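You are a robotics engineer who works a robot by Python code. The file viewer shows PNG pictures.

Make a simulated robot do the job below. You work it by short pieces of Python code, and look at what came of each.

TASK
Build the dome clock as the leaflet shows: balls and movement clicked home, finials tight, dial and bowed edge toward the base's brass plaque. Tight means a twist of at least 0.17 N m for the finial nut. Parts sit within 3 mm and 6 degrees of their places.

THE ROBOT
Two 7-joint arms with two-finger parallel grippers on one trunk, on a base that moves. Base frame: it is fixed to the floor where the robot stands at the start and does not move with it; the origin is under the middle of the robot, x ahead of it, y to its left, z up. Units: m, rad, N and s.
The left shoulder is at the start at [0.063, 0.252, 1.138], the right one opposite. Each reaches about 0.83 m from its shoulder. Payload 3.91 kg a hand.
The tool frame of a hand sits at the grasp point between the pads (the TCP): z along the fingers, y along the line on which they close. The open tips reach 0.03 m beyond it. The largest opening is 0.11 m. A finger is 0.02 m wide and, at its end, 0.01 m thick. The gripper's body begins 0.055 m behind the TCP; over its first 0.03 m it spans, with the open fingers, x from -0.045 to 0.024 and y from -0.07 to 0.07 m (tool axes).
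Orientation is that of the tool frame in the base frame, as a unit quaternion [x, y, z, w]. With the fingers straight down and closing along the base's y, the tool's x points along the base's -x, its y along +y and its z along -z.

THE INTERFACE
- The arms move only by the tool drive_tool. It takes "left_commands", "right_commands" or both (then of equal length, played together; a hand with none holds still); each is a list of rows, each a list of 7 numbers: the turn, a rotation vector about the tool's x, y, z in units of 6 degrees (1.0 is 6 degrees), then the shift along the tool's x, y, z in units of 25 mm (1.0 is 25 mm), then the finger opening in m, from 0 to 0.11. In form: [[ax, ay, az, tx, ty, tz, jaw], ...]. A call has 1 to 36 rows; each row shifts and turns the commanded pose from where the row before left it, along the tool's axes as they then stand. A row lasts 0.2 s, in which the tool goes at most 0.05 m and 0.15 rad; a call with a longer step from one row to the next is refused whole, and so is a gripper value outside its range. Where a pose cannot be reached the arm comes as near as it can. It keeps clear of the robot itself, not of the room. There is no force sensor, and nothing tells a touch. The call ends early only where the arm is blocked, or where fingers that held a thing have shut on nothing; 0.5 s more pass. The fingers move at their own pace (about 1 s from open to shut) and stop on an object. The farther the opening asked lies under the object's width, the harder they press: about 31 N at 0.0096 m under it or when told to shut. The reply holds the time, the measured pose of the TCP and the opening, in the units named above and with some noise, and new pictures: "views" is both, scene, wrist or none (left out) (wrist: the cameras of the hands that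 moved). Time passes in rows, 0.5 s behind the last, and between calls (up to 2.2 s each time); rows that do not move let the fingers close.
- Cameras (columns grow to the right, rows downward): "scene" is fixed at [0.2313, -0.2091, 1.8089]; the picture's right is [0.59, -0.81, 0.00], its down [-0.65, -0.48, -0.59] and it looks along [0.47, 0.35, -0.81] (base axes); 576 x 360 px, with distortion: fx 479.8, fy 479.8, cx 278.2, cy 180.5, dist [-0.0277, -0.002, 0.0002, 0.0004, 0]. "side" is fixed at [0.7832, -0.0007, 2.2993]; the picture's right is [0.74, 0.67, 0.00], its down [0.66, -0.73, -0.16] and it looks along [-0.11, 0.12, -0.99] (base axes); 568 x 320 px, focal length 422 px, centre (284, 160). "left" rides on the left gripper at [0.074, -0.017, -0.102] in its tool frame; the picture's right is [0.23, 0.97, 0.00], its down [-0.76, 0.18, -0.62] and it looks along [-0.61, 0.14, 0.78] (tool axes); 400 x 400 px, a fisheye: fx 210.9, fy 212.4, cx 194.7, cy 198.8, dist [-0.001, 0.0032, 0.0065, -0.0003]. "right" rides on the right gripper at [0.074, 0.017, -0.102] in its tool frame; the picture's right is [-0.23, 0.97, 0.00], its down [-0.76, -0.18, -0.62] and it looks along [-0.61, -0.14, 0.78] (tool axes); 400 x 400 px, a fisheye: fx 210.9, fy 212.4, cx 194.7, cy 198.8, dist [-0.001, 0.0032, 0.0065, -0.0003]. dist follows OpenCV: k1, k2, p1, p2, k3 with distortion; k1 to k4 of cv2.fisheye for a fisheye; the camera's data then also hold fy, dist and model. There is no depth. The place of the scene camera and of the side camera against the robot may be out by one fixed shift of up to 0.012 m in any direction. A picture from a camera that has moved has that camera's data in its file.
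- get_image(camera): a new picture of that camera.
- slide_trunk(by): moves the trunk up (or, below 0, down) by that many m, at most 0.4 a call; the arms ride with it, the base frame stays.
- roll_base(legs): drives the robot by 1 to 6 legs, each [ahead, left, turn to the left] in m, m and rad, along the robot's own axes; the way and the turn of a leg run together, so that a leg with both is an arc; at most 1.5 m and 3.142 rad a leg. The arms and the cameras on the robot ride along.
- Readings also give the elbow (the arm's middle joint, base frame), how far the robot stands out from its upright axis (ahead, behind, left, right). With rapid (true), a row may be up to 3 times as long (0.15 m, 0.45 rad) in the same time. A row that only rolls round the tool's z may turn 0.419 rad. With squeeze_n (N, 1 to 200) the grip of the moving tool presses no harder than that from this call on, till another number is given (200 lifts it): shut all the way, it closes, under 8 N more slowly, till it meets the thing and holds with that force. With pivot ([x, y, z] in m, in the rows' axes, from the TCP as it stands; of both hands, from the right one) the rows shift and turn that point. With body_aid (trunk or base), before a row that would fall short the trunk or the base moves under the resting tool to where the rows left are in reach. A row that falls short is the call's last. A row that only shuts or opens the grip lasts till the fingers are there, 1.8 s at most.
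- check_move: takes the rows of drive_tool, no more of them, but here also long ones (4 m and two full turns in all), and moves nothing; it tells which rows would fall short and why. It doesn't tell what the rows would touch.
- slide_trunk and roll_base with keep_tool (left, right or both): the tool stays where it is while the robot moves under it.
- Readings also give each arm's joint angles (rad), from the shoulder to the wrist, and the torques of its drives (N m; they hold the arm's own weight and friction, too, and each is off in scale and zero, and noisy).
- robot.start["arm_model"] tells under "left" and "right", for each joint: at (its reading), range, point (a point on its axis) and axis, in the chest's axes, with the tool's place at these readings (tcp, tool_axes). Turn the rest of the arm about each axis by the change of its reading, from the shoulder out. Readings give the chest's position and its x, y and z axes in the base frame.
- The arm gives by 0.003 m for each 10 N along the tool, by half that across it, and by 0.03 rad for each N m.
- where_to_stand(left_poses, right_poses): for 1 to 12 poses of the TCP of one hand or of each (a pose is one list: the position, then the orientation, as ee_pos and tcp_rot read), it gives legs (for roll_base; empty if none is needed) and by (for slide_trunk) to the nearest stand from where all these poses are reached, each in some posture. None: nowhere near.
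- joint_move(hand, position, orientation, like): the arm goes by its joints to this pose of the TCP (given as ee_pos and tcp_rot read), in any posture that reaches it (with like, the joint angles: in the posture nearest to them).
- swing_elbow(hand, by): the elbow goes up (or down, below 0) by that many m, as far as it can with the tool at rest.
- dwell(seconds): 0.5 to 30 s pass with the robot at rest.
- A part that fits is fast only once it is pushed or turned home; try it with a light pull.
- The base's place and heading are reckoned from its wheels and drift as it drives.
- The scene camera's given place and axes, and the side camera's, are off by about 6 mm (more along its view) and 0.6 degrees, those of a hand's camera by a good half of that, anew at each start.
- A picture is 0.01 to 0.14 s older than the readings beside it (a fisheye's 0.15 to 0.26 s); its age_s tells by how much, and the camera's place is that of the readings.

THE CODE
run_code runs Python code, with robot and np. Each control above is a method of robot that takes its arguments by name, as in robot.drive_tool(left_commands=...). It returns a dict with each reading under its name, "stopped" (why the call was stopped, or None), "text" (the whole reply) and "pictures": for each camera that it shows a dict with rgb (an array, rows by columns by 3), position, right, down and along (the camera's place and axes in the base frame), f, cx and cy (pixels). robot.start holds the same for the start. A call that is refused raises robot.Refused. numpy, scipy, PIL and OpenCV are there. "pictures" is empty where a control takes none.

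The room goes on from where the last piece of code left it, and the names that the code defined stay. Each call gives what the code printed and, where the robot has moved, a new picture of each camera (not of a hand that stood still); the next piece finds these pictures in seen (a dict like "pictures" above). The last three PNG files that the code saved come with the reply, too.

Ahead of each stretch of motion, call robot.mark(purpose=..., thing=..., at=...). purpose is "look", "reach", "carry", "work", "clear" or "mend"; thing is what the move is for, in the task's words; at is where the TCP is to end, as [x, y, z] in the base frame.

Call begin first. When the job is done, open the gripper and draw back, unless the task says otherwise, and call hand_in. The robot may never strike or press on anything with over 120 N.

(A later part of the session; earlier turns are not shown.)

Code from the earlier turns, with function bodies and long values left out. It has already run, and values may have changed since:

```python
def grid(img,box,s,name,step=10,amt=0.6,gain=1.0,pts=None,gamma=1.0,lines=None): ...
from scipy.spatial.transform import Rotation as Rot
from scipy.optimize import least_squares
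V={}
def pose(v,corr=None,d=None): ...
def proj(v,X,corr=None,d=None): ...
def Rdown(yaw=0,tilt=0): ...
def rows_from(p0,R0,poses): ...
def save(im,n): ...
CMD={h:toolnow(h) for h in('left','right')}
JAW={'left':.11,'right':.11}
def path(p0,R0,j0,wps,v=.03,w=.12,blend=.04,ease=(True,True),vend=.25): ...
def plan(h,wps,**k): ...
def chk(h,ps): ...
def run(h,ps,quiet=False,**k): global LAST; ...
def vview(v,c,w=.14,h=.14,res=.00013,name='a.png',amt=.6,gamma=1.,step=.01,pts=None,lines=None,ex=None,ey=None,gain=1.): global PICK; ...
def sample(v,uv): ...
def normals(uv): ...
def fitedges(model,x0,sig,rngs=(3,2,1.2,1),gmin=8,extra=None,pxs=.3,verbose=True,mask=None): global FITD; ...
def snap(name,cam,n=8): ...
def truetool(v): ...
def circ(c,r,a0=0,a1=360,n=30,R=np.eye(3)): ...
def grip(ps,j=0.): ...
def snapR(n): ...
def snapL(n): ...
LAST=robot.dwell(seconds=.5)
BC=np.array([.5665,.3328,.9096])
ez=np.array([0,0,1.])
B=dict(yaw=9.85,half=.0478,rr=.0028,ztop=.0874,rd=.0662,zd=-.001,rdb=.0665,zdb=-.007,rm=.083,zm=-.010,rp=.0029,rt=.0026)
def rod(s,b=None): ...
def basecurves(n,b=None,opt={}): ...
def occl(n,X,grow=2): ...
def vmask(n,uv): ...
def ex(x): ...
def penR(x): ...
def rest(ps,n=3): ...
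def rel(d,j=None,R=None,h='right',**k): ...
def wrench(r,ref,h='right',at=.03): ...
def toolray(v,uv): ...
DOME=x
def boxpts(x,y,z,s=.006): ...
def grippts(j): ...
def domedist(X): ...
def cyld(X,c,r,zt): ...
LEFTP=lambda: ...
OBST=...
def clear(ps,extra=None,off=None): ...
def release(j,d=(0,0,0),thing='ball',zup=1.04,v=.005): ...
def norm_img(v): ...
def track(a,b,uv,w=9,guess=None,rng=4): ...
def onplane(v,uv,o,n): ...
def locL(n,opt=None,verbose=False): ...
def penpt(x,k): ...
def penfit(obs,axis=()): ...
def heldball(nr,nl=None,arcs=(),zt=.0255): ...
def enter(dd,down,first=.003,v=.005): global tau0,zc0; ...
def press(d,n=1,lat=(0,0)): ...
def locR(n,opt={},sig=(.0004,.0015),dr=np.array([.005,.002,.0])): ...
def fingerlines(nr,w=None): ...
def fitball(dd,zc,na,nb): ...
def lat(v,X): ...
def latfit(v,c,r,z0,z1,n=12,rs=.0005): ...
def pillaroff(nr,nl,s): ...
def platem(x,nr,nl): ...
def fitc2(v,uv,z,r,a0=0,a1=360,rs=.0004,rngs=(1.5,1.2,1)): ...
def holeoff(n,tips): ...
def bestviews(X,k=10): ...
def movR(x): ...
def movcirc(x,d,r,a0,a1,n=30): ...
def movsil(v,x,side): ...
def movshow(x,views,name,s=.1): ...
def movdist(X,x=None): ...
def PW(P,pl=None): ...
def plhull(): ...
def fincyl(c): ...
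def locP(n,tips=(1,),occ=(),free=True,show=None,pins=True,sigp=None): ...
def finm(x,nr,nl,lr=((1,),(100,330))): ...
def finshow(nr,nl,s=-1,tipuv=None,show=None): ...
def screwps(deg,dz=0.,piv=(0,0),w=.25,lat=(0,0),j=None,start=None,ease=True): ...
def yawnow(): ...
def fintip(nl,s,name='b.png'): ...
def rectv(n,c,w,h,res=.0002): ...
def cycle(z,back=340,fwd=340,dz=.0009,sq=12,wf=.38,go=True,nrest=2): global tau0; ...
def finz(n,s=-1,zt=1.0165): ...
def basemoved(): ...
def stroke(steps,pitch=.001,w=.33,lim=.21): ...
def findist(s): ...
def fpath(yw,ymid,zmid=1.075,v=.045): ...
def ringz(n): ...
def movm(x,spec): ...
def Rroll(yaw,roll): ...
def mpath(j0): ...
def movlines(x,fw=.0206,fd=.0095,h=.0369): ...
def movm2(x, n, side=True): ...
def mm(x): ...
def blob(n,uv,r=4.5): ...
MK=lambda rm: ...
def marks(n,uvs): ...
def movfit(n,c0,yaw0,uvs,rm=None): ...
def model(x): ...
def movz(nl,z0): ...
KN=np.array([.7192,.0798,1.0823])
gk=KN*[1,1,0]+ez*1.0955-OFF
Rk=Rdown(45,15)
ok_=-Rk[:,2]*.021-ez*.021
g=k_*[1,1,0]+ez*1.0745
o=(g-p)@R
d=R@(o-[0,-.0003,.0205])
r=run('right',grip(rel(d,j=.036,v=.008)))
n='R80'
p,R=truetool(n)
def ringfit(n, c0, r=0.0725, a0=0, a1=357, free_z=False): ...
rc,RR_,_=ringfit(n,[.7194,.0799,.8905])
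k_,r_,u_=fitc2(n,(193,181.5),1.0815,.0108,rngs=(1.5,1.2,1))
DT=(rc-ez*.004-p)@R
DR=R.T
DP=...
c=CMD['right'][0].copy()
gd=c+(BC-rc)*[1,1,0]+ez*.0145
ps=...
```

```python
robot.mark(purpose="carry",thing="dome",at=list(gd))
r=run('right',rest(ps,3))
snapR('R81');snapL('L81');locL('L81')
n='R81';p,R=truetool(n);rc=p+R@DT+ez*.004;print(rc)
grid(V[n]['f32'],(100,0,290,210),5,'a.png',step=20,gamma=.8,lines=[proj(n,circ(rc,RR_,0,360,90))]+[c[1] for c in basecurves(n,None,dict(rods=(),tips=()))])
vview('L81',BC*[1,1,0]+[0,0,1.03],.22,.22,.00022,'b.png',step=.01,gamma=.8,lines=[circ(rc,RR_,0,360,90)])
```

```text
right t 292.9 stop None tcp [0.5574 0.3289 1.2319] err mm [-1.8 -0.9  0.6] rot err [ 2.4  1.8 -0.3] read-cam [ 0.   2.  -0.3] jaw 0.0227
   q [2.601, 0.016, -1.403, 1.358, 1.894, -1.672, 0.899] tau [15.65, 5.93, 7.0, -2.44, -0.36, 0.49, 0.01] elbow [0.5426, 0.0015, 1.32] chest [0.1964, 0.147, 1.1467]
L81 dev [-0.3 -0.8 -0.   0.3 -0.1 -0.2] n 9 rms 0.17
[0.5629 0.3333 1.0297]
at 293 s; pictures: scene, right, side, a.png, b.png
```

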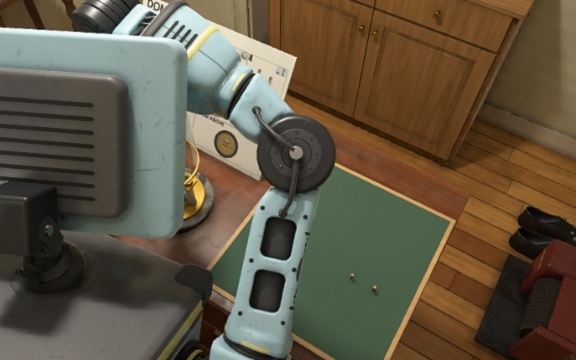

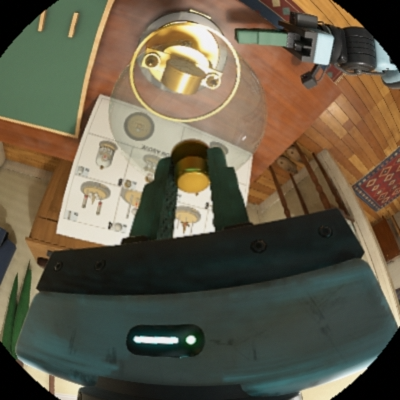

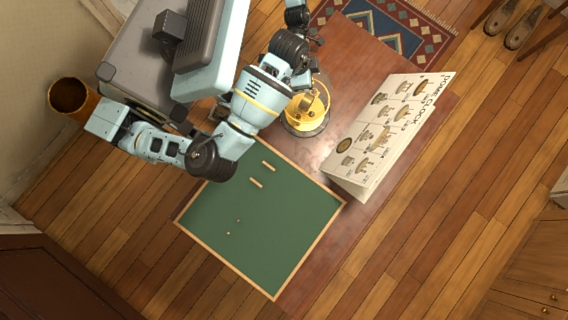

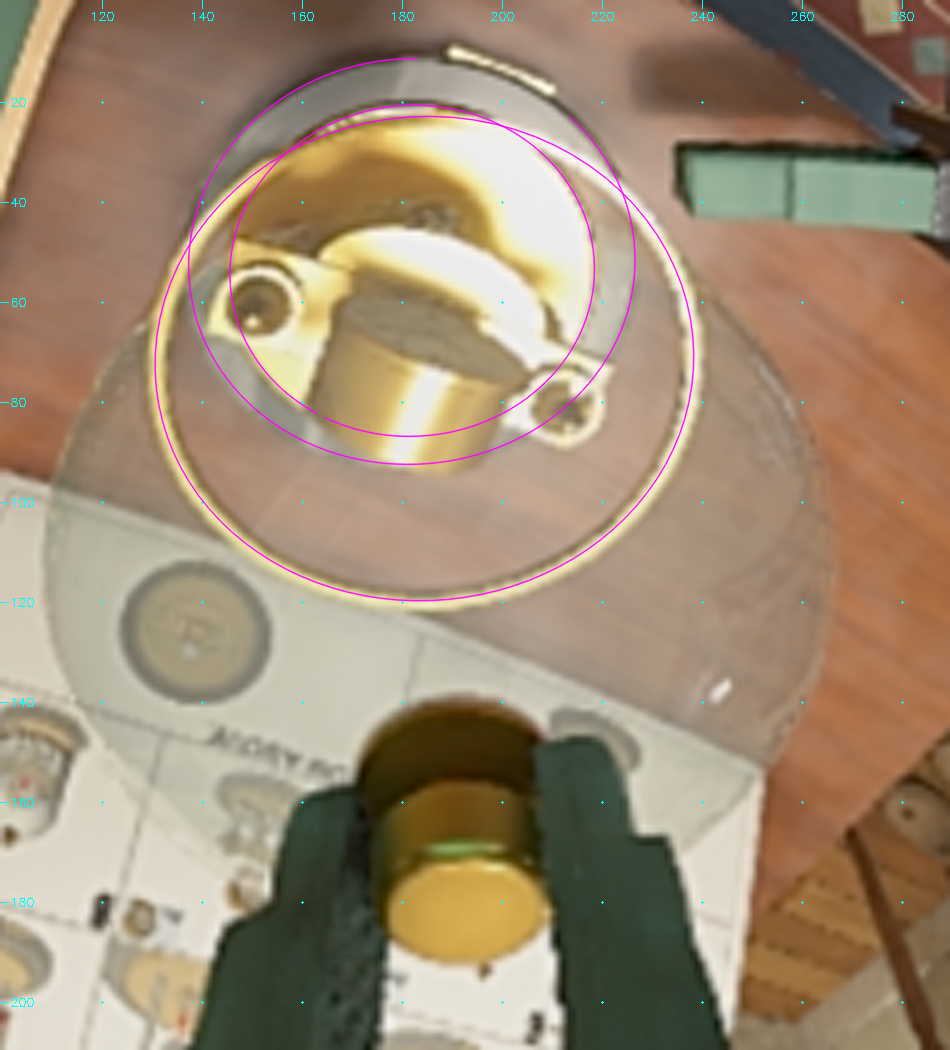

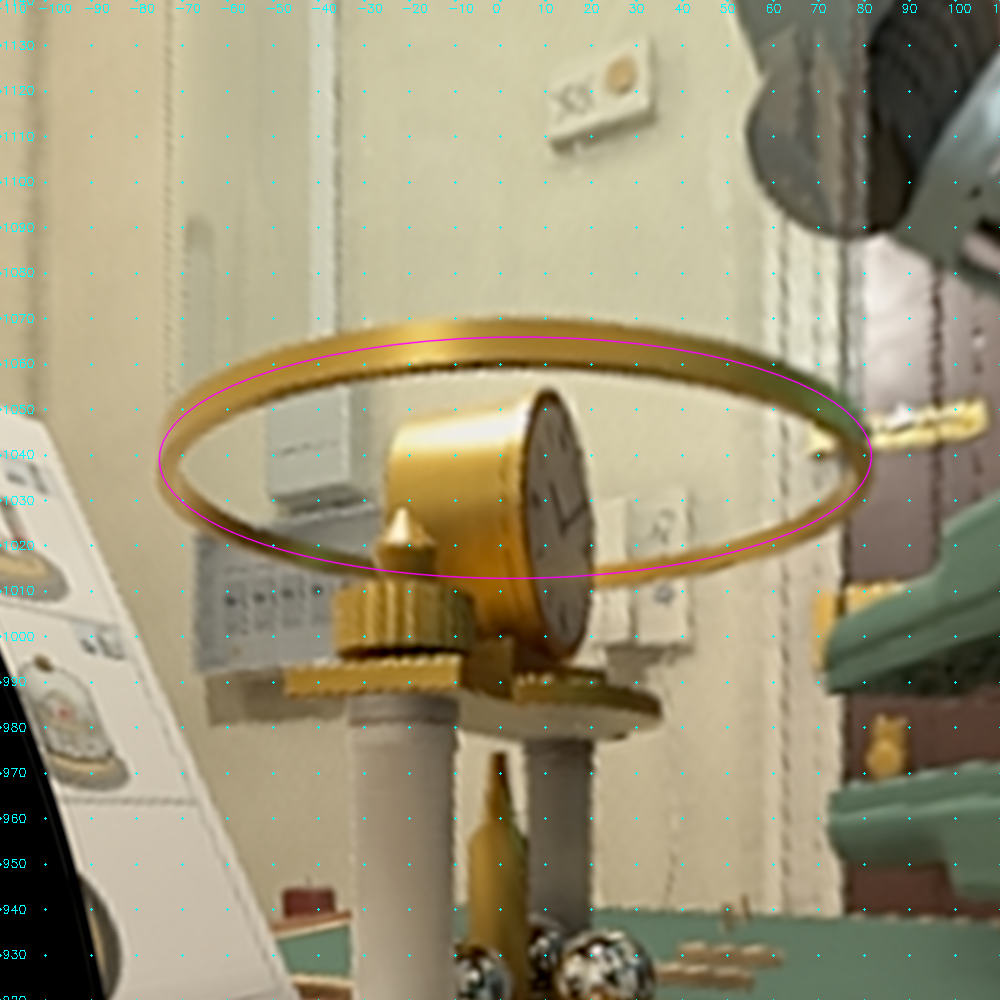

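```python
def ringL(nl,c0,below=True,show=None,rs=.001,g0=(.0695,.0742,.007)):
    a=np.array(c0)-pose(V[nl])[1];a=np.degrees(np.arctan2(a[1],a[0]))
    def f(x):
        R=Rot.from_rotvec([x[3],x[4],0]).as_matrix();ri,ro,h=x[5:8];C=lambda z,r,a0,a1,n:(nl,proj(nl,circ(x[:3]+R[:,2]*z,r,a+a0,a+a1,n,R)))
        if below: return [C(h,ro,112,225,50),C(0,ri,125,225,50),C(h,ri,40,100,25),C(0,ro,45,105,25),C(h,ri,-100,-30,25),C(0,ro,-105,-30,25)]
        return [C(0,ro,112,248,60),C(h,ri,125,235,50),C(h,ro,45,105,25),C(h,ro,-105,-45,25),C(0,ri,45,90,20),C(0,ri,-90,-45,20)]
    x,sd=fitedges(f,np.r_[c0,0,0,g0],[.003]*3+[.02,.02,rs,rs,rs],rngs=(2.5,2,1.5,1));print(x,sd,'off',((x[:3]-BC)*1000).round(1))
    if show: grid(V[nl]['f32'],show,1100//max(show[2]-show[0],show[3]-show[1]),'b.png',step=20,gamma=.8,lines=[c[1] for c in f(x)])
    return x
xr=ringL('L81',rc-ez*.0045+[.0005,.0005,0],show=(220,0,340,200))
print(ringfit('R81',rc,RR_,a0=-45,a1=135))
for s,uv in((1,(211.3,80.6)),(-1,(151.5,60.2))): print((fitc2('R81',uv,.9988,.0122,rngs=(1.2,1))[0]-rod(s))*1000)
```

```text
edge res 0.01/0.19(50) 0.01/0.14(50) -0.05/0.14(25) 0.07/0.38(21) -0.04/0.26(23) 0.08/0.26(25)
[ 0.5631  0.3331  1.0263  0.004  -0.003   0.07    0.0735  0.0058] [0.001  0.0017 0.0006 0.001  0.0008 0.0007 0.0007 0.0001] off [ -3.4   0.3 116.7]
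(array([0.5639, 0.334 , 1.0297]), np.float64(0.07296648933905957), np.float64(0.0965124202263021))
[-0.2281 -1.5775 89.2   ]
[-1.1984 -0.8869 89.2   ]
at 293 s; pictures: b.png
```

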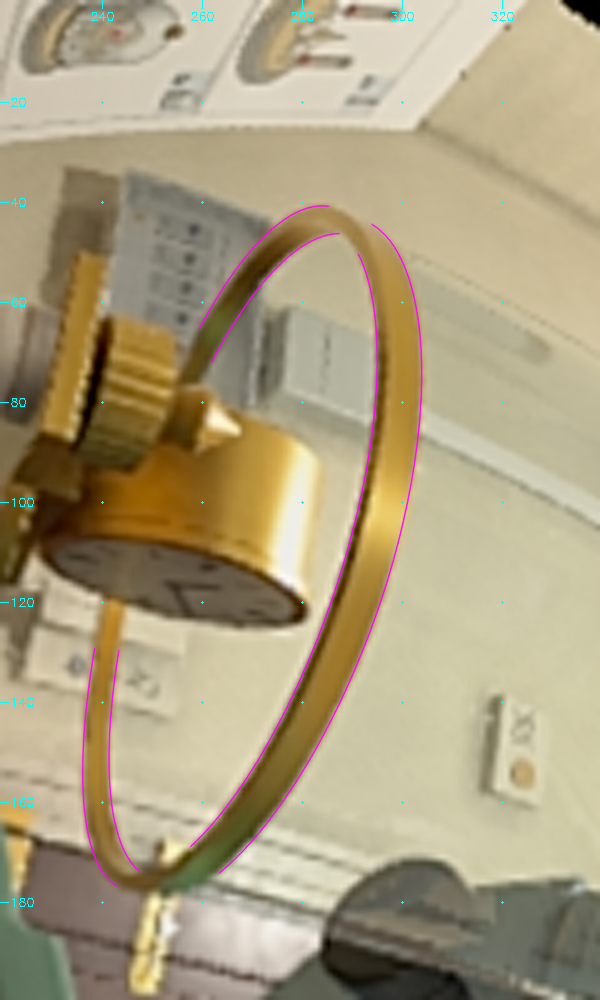

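```python
c=CMD['right'][0].copy();d=np.array([.0030,-.0003,0])
ps=plan('right',[(c+d-ez*.018,None,None),(c+d-ez*.108,None,None)],v=.02,blend=.008,vend=.25)
print(chk('right',ps))
r=run('right',rest(ps,2))
snapR('R82');snapL('L82');locL('L82')
n='R82';p,R=truetool(n);rc=p+R@DT+ez*.004+[.001,.0007,0];print(rc)
xr2=ringL('L82',xr[:3]+d-ez*.108,below=False,show=(90,0,210,190),rs=.00005,g0=xr[5:8])
grid(V[n]['f32'],(110,0,260,140),7,'a.png',step=20,gamma=.8)
vview('L82',BC*[1,1,0]+[0,0,.93],.22,.16,.0002,'c.png',step=.01,gamma=.8)
```

```text
(8, 'every row is in reach')
right t 295.0 stop None tcp [0.5616 0.3298 1.1234] err mm [-0.5  0.3  0. ] rot err [ 2.6  1.5 -0.4] read-cam [-0.3  0.3  0.2] jaw 0.0227
   q [2.45, 0.07, -1.518, 1.593, 1.763, -1.499, 1.023] tau [15.86, 5.22, 8.05, -2.46, -0.28, 0.3, 0.05] elbow [0.5717, -0.0081, 1.2751] chest [0.1965, 0.1471, 1.1465]
L82 dev [ 0.9  0.2  0.2 -0.1  0.   0.2] n 7 rms 0.15
[0.5686 0.3354 0.9213]
edge res -0.07/0.29(50) 0.07/0.57(45) 0.26/0.40(23) 0.20/0.52(17) -0.08/0.25(19) -0.14/0.22(10)
[ 0.5661  0.3334  0.9184  0.0009 -0.0058  0.07    0.0735  0.0051] [0.0002 0.0003 0.0001 0.0011 0.0008 0.     0.     0.0001] off [-0.4  0.6  8.8]
at 295 s; pictures: scene, right, side, b.png, a.png, c.png
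```

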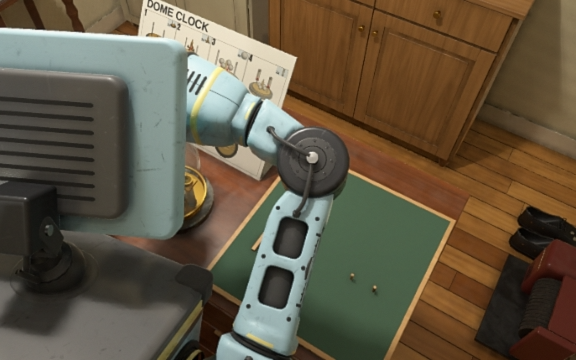

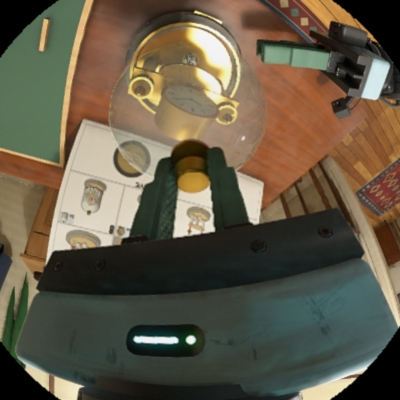

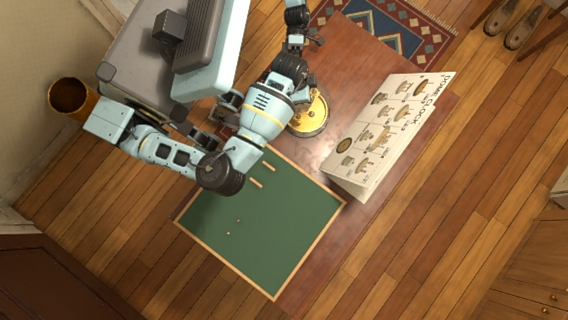

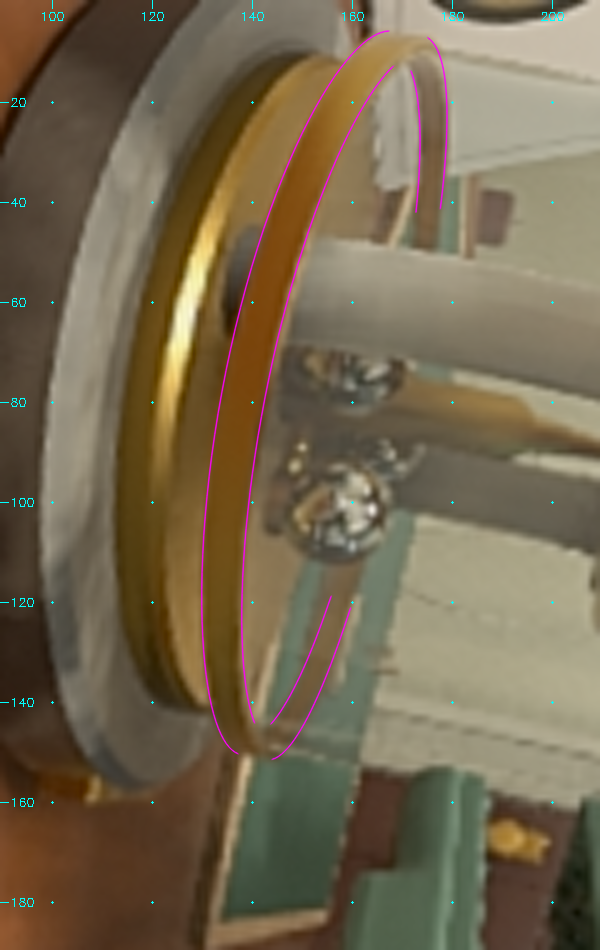

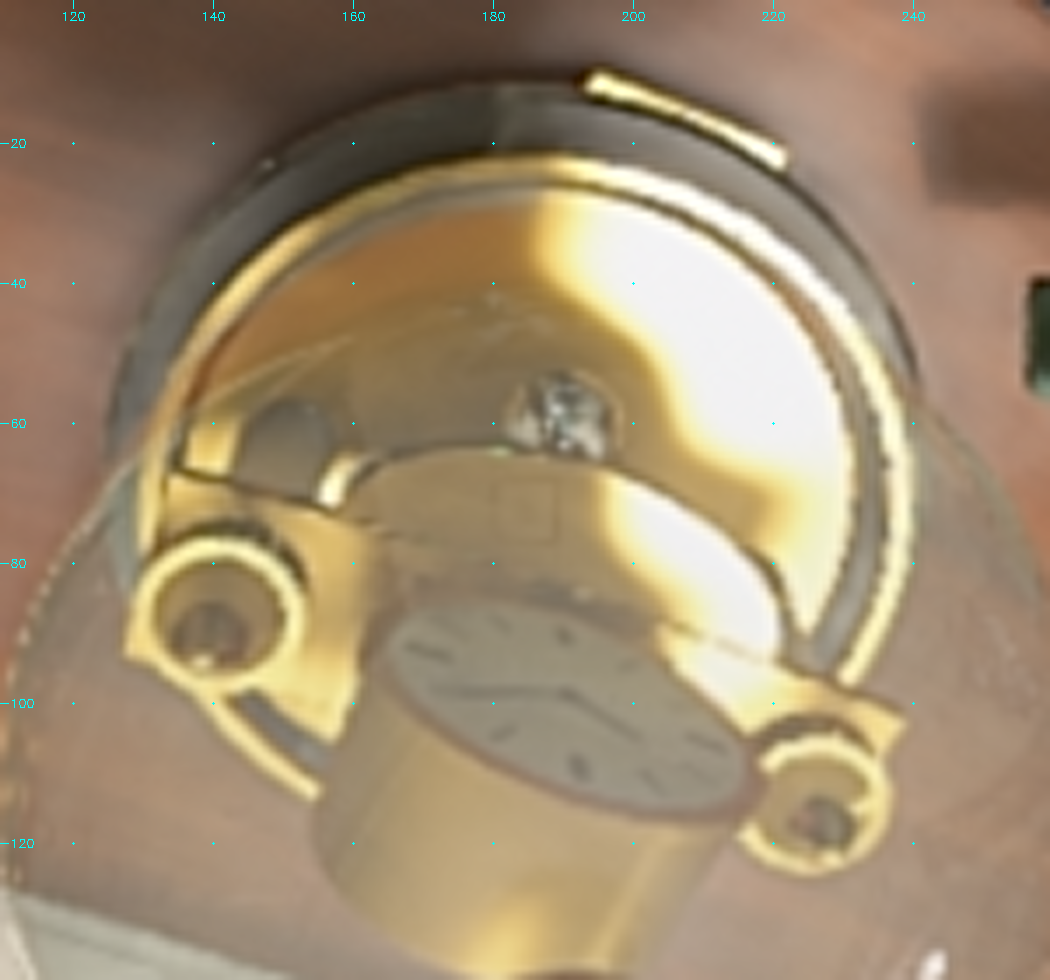

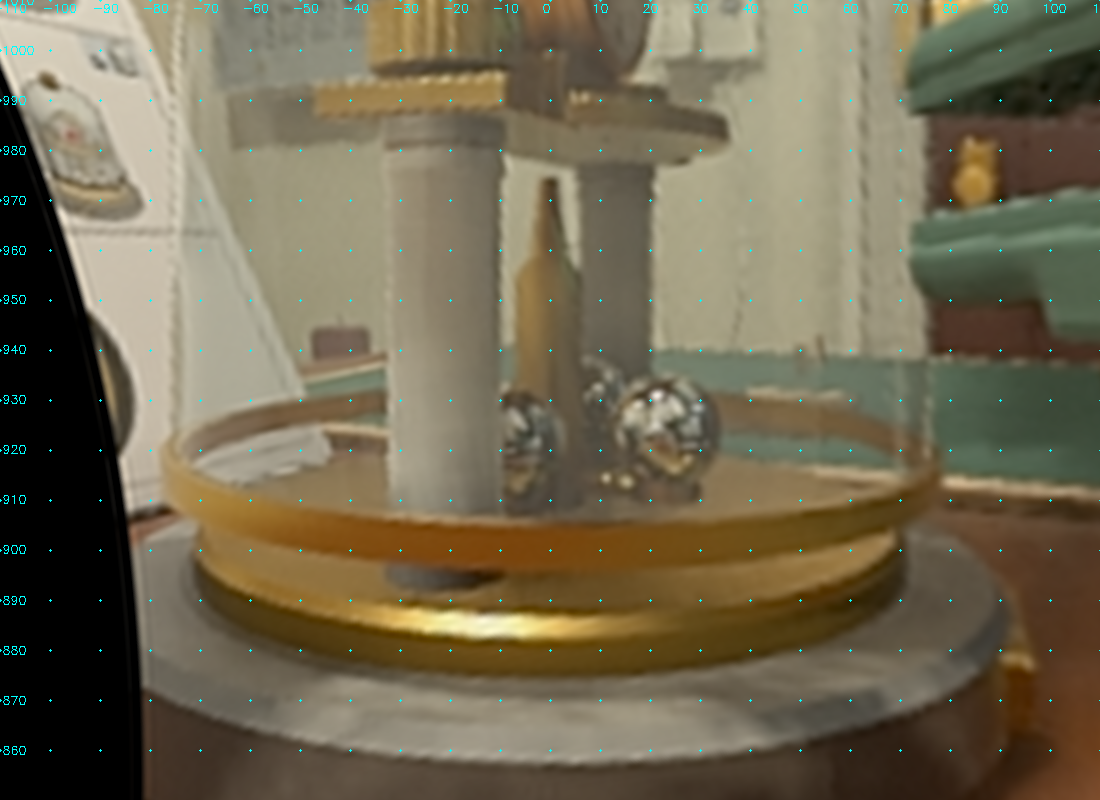

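```python
n='R82'
rc2,r2,_=ringfit(n,[.567,.3345,.9222],RR_,a0=120,a1=300);print(rc2,r2,_)
def f(x): return [(n,proj(n,circ([x[0],x[1],BC[2]+B['zd']],x[2],125,295,60))),(n,proj(n,circ([x[0],x[1],BC[2]-.010],x[3],150,320,60)))]
x,sd=fitedges(f,[BC[0],BC[1],B['rd'],B['rm']],[.003,.003,.0003,.0003],rngs=(1.5,1.2,1),gmin=5);print(x,sd,(rc2[:2]-x[:2])*1000)
for s,uv in((1,(225.8,114.3)),(-1,(141,87.3))): print((fitc2(n,uv,.9988,.0122,rngs=(1.2,1))[0]-rod(s))*1000)
grid(V[n]['f32'],(110,0,260,140),7,'a.png',step=20,gamma=.8,lines=[c[1] for c in f(x)]+[proj(n,circ(rc2,r2,0,360,90))])
```

```text
[0.568  0.3353 0.9222] 0.07256461419681454 0.21849085698978565
edge res -0.07/0.47(53) 0.06/0.31(52)
[0.567  0.3324 0.0666 0.0846] [0.0002 0.0001 0.0002 0.0002] [1.0329 2.9532]
[ 1.614   1.2174 89.2   ]
[ 1.6381  0.7179 89.2   ]
at 295 s; pictures: a.png
```

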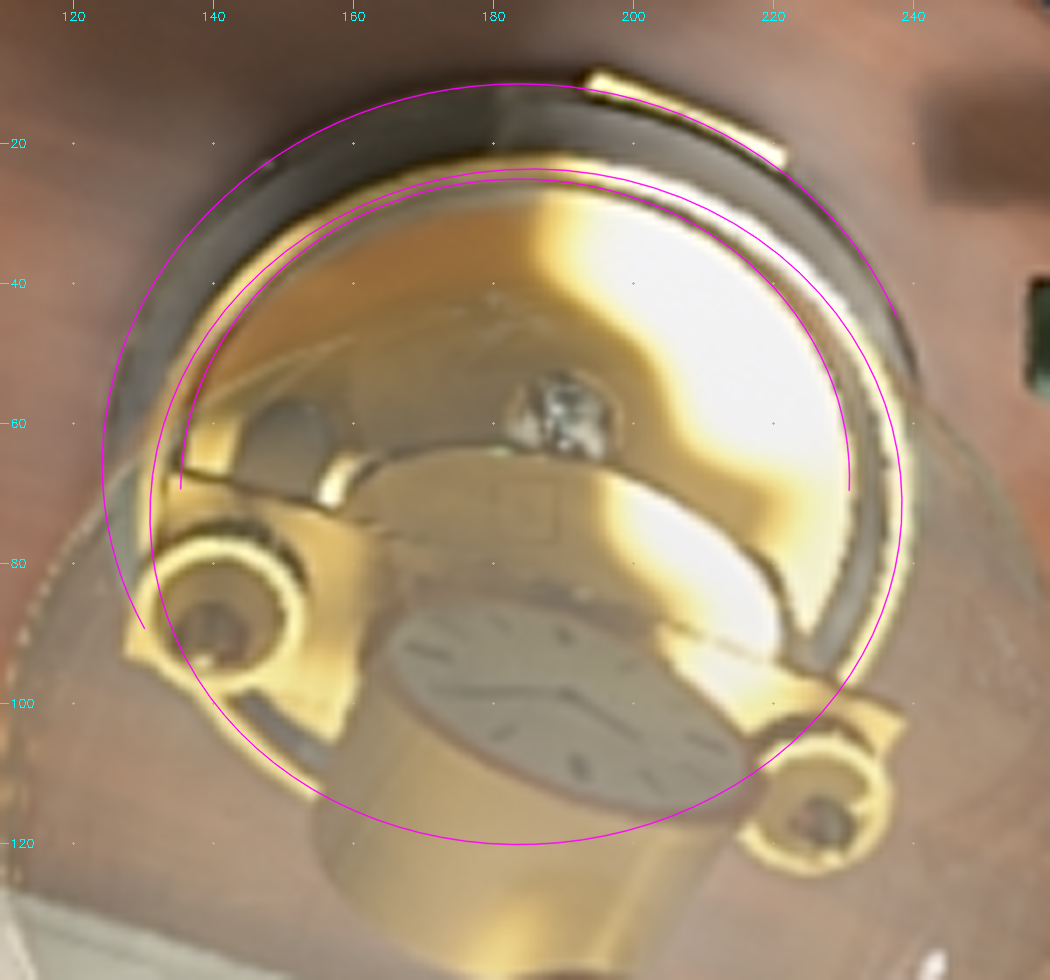

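```python
F,dz=enter([.0004,-.0009],.018,first=.005)
snapR('R83');snapL('L83');V['L83']['d']=V['L81']['d'].copy()
xr3=ringL('L83',xr2[:3]+[.0004,-.0009,-.0175],below=False,show=(90,0,210,190),rs=.00005,g0=xr[5:8])
grid(V['R83']['f32'],(110,0,260,140),7,'a.png',step=20,gamma=.8)
vview('L83',BC*[1,1,0]+[0,0,.93],.22,.16,.0002,'c.png',step=.01,gamma=.8)
```

```text
right t 296.5 stop None tcp [0.5618 0.3285 1.1073] err mm [-0.7 -0.1  1.9] rot err [2.1 1.2 0.2] read-cam [ 0.7  1.3 -0.9] jaw 0.0227
   q [2.424, 0.077, -1.536, 1.621, 1.737, -1.477, 1.038] tau [15.68, 3.91, 8.2, -1.91, -0.22, 0.28, 0.11] elbow [0.5729, -0.01, 1.2682] chest [0.1965, 0.147, 1.1465]
F [ 0.4 -0.   0.3] went 0.016100434728951507
edge res 0.00/0.55(46) -0.04/0.39(38) 0.09/0.55(20) 0.01/0.48(18) - 0.44/0.56(2)
[ 0.5665  0.3334  0.9023 -0.0019 -0.0036  0.07    0.0734  0.0058] [0.0003 0.0004 0.0001 0.002  0.0014 0.0001 0.0001 0.0001] off [-0.   0.6 -7.3]
at 297 s; pictures: scene, right, side, b.png, a.png, c.png
```

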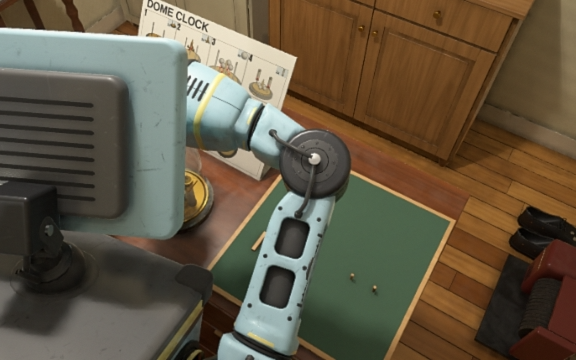

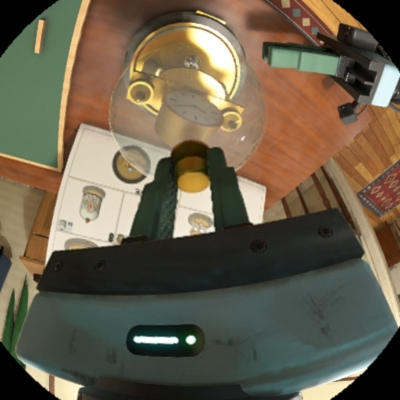

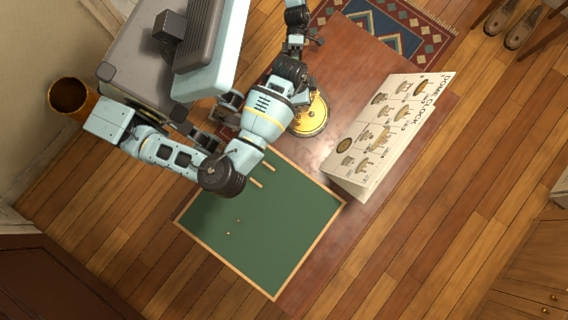

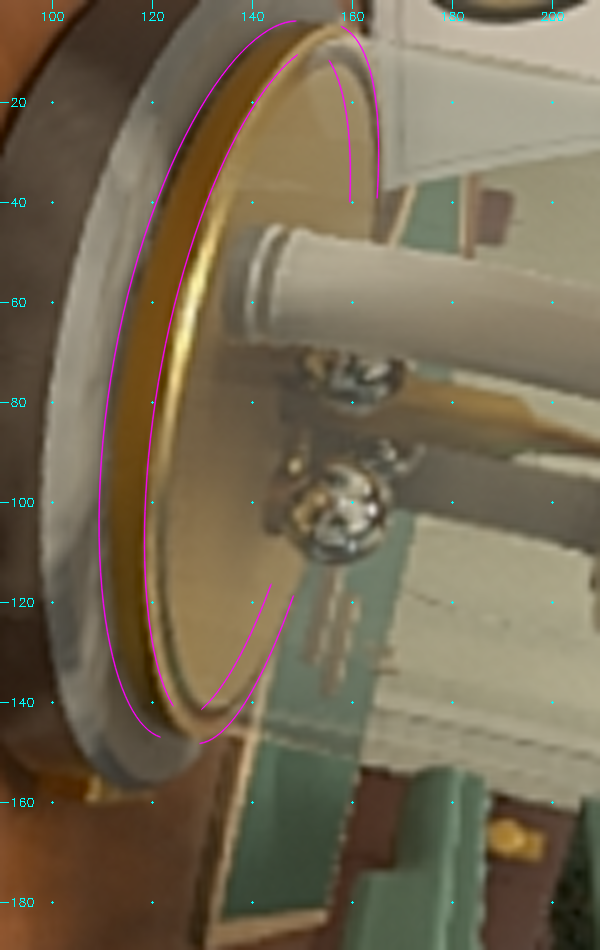

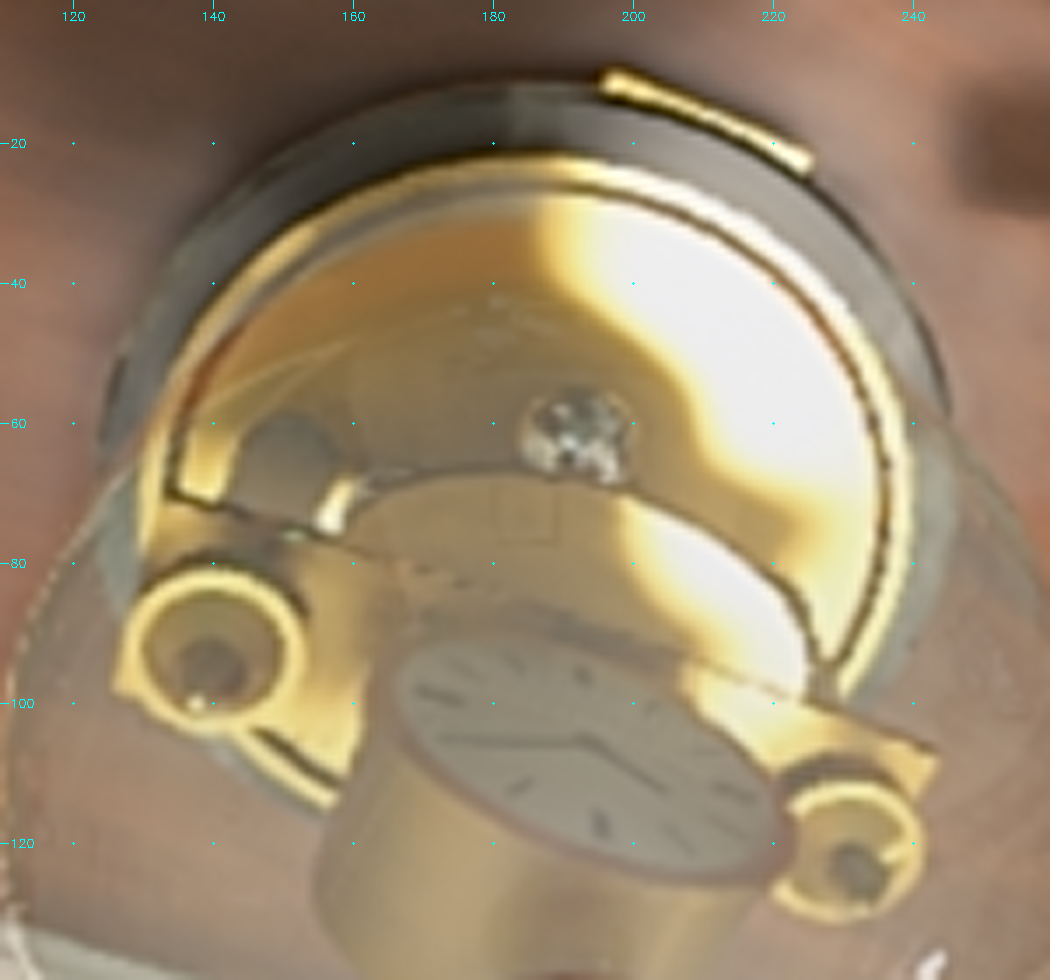

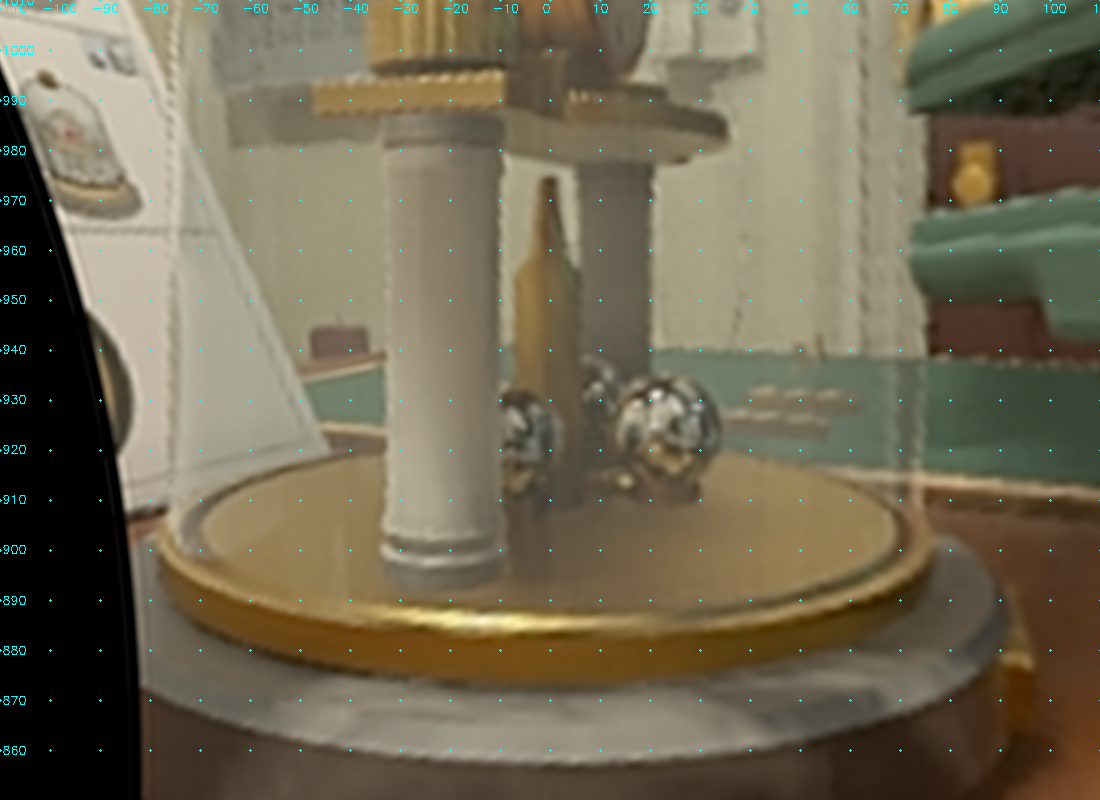

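```python
F,dz=press(.003,n=1)
snapL('L84');V['L84']['d']=V['L81']['d'].copy()
xr4=ringL('L84',xr3[:3]+[0,0,-.001],below=False,rs=.00005,g0=xr[5:8])
vview('L84',BC*[1,1,0]+[0,0,.93],.22,.16,.0002,'c.png',step=.01,gamma=.8)
c,R=CMD['right'];cl,Rl=CMD['left']
pr=path(c,R,.05,[(c+ez*.04,None,None),(np.array([.56,.15,1.17]),None,.06)],v=.03,blend=.02)
pl_=plan('left',[(cl-Rl[:,2]*[1,1,0]*.09,None,.05)],v=.015)
print(len(pr),len(pl_),chk('right',pr),chk('left',pl_),pl_[-1][0],LAST['left_elbow'])
```

```text
right t 297.2 stop None tcp [0.5636 0.329  1.107 ] err mm [1.1 0.4 4.7] rot err [ 6.9  0.4 -0.5] read-cam [-1.4 -0.8 -1.5] jaw 0.0227
   q [2.421, 0.079, -1.534, 1.62, 1.733, -1.475, 1.038] tau [14.34, 3.57, 6.76, -0.22, 0.32, 0.29, 0.18] elbow [0.5728, -0.0076, 1.2655] chest [0.1964, 0.1469, 1.1465]
F [ 2.1 -0.1  4.9] went 0.0163645091162139
edge res 0.01/0.22(60) 0.02/0.33(46) -0.18/0.53(17) 0.23/0.60(21) - 0.78/0.34(2)
[ 0.5673  0.3323  0.9016 -0.0019  0.0036  0.07    0.0735  0.0058] [0.0002 0.0003 0.0002 0.0015 0.0011 0.     0.     0.0001] off [ 0.8 -0.5 -8. ]
10 9 (10, 'every row is in reach') (9, 'every row is in reach') [0.4054 0.4676 0.9742] [0.1121, 0.7216, 1.0914]
at 297 s; pictures: scene, side, c.png
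```

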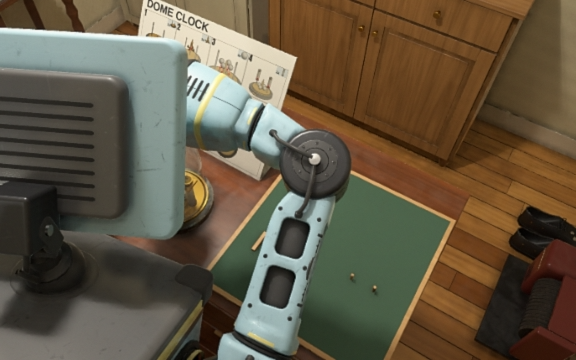

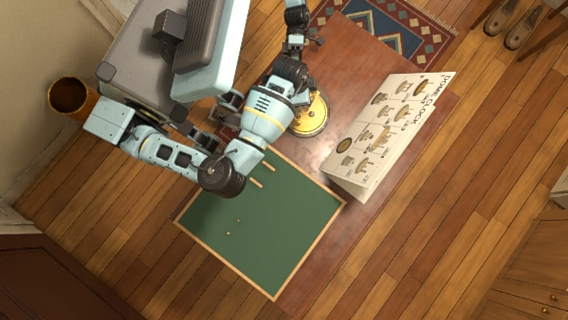

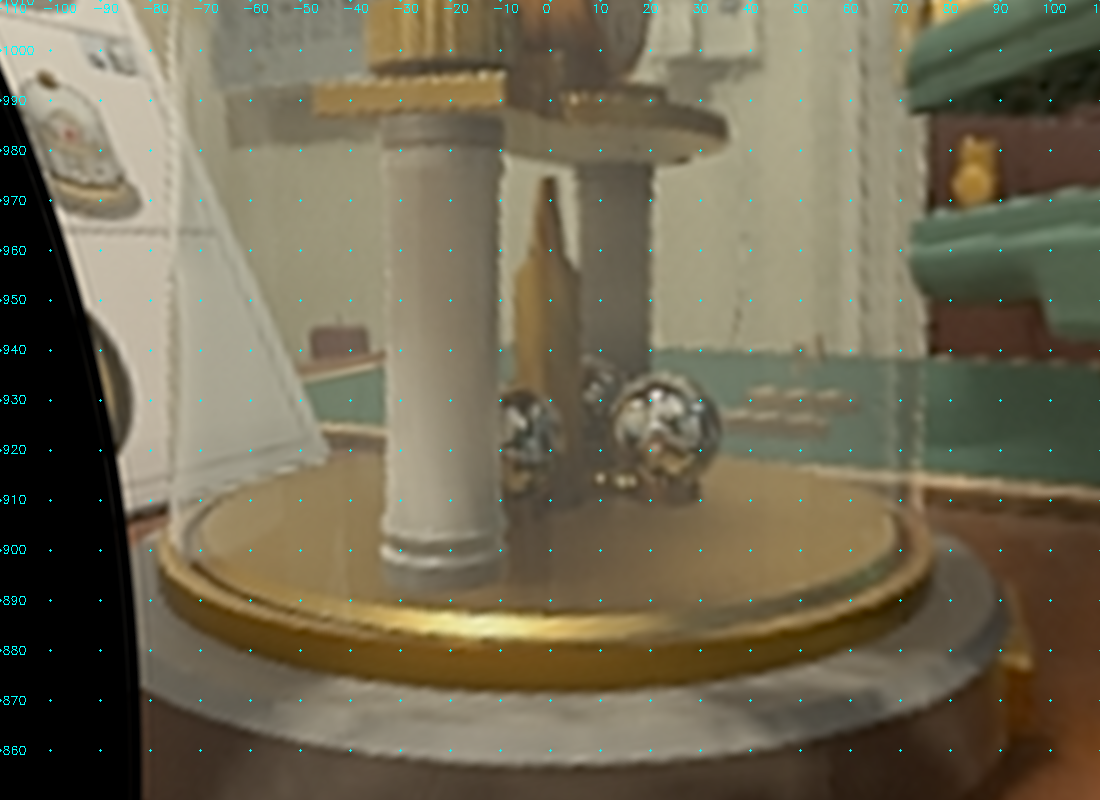

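```python
robot.mark(purpose="clear",thing="dome",at=[.56,.15,1.17])
c,R=CMD['right']
r=run('right',[(c+ez*.0012,R,0.),(c+ez*.0012,R,.05)],quiet=True);print(r['right_gripper_width'])
assert r['right_gripper_width']>.04
c,R=CMD['right'];cl,Rl=CMD['left']
pr=plan('right',[(c+ez*.048,None,None),(np.array([.56,.15,1.17]),None,.06)],v=.03,blend=.018)
pl_=plan('left',[(cl-Rl[:,2]*[1,1,0]*.085+ez*.02,None,.05)],v=.014)
N=max(len(pr),len(pl_))+2;pr=rest(pr,N-len(pr));pl_=rest(pl_,N-len(pl_))
rr,rl=rows_from(*CMD['right'],pr),rows_from(*CMD['left'],pl_)
t=robot.check_move(right_commands=rr,left_commands=rl)['text'];print(t);assert 'every' in t
r=robot.drive_tool(right_commands=rr,left_commands=rl);LAST=r
for h,ps in(('right',pr),('left',pl_)): CMD[h]=ps[-1][:2];JAW[h]=ps[-1][2];print(h,r[h+'_ee_pos'],r[h+'_gripper_width'])
print(r['stopped'])
snap('L85','left');snapR('R85');snap('D9','side');snap('S9','scene')
vview('L85',BC*[1,1,0]+[0,0,.99],.24,.26,.00026,'a.png',step=.02,gamma=.8)
save(np.hstack([grid(V[n]['f32'],(270,70,340,145),8,None) for n in('D0','D9')]),'b.png')
grid(V['R85']['f32'],(220,0,400,200),5,'c.png',step=50,gamma=.8)
```

```text
0.0499
every row is in reach
right [0.5589, 0.1522, 1.1702] 0.0588
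left [0.4076, 0.4648, 0.9933] 0.0511
None
at 301 s; pictures: scene, right, left, side, a.png, b.png, c.png
```

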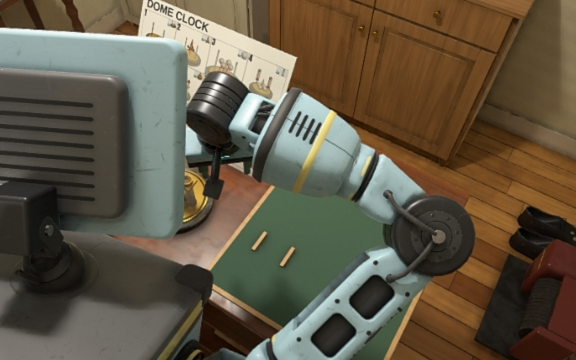

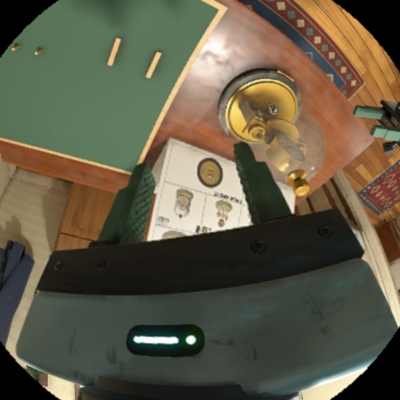

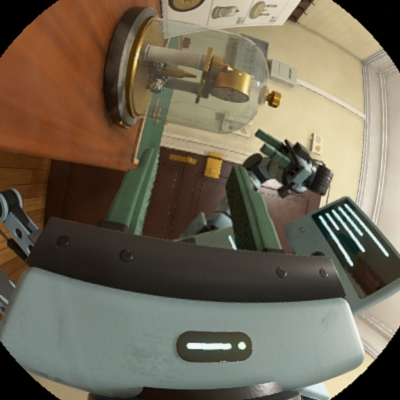

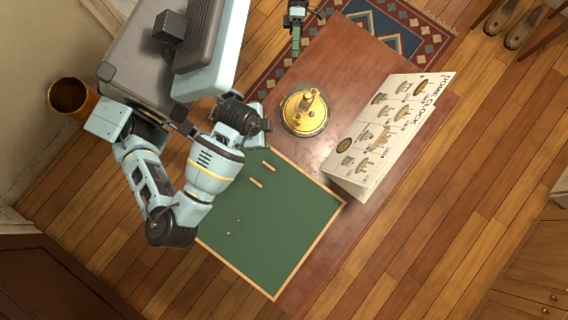

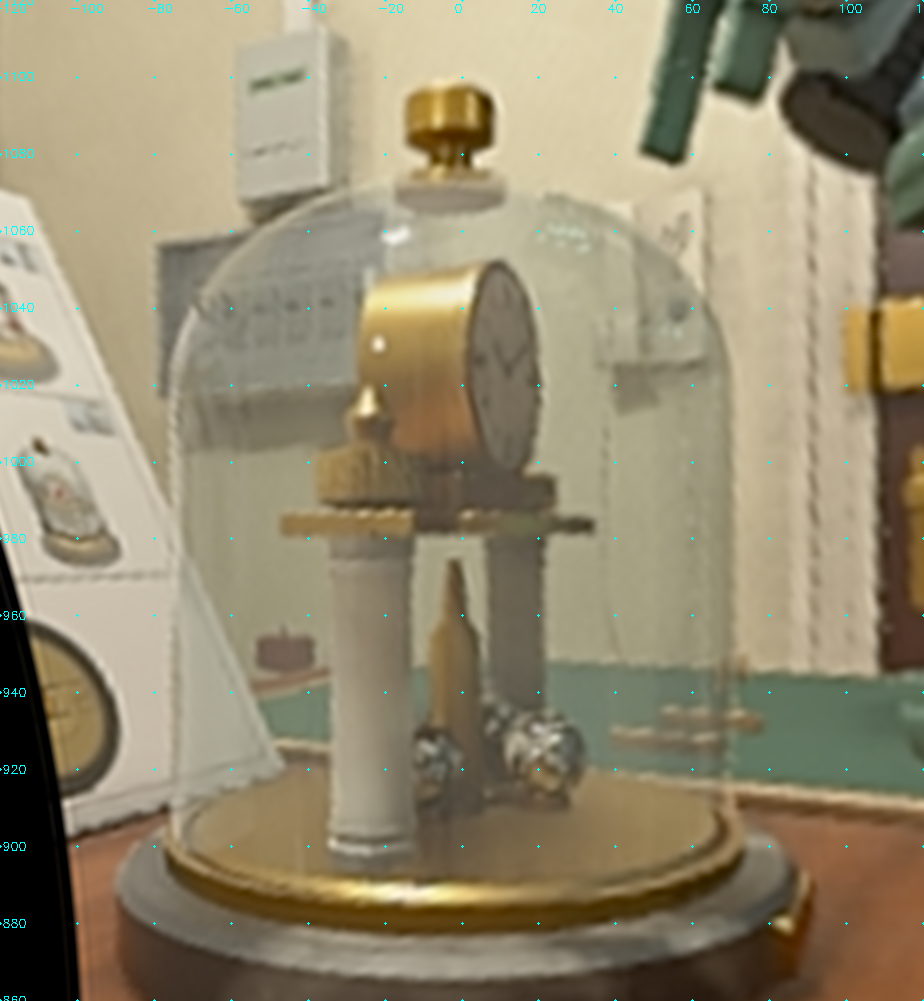

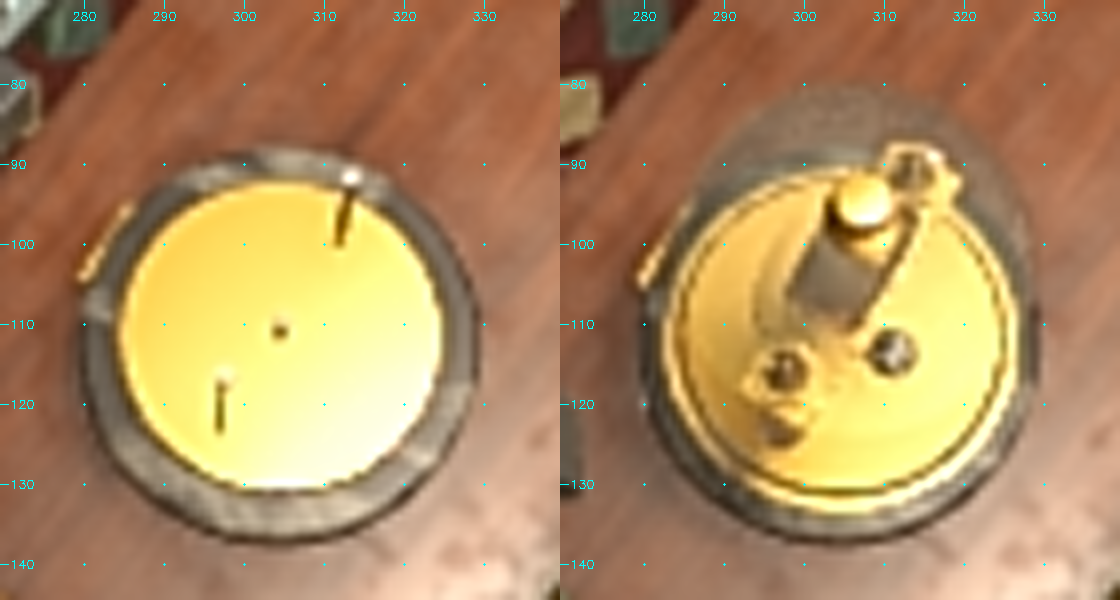

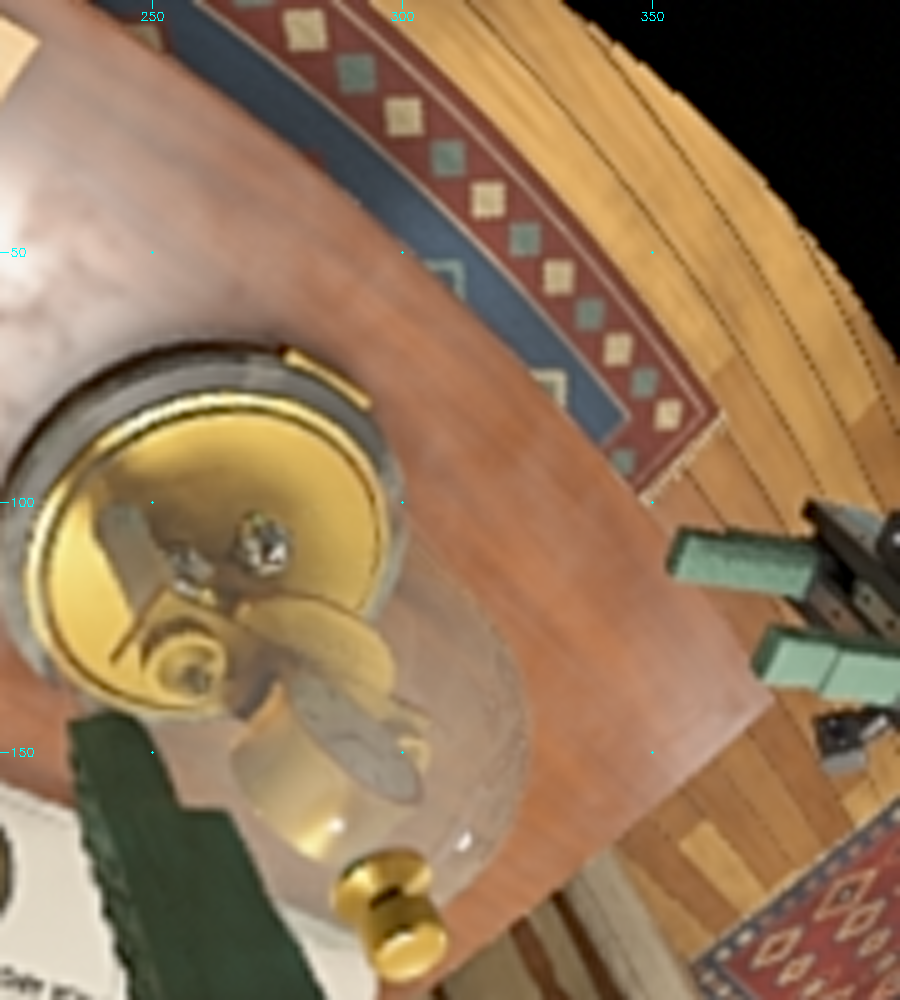

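Request:
hand_in()

```text
Handed in.
```

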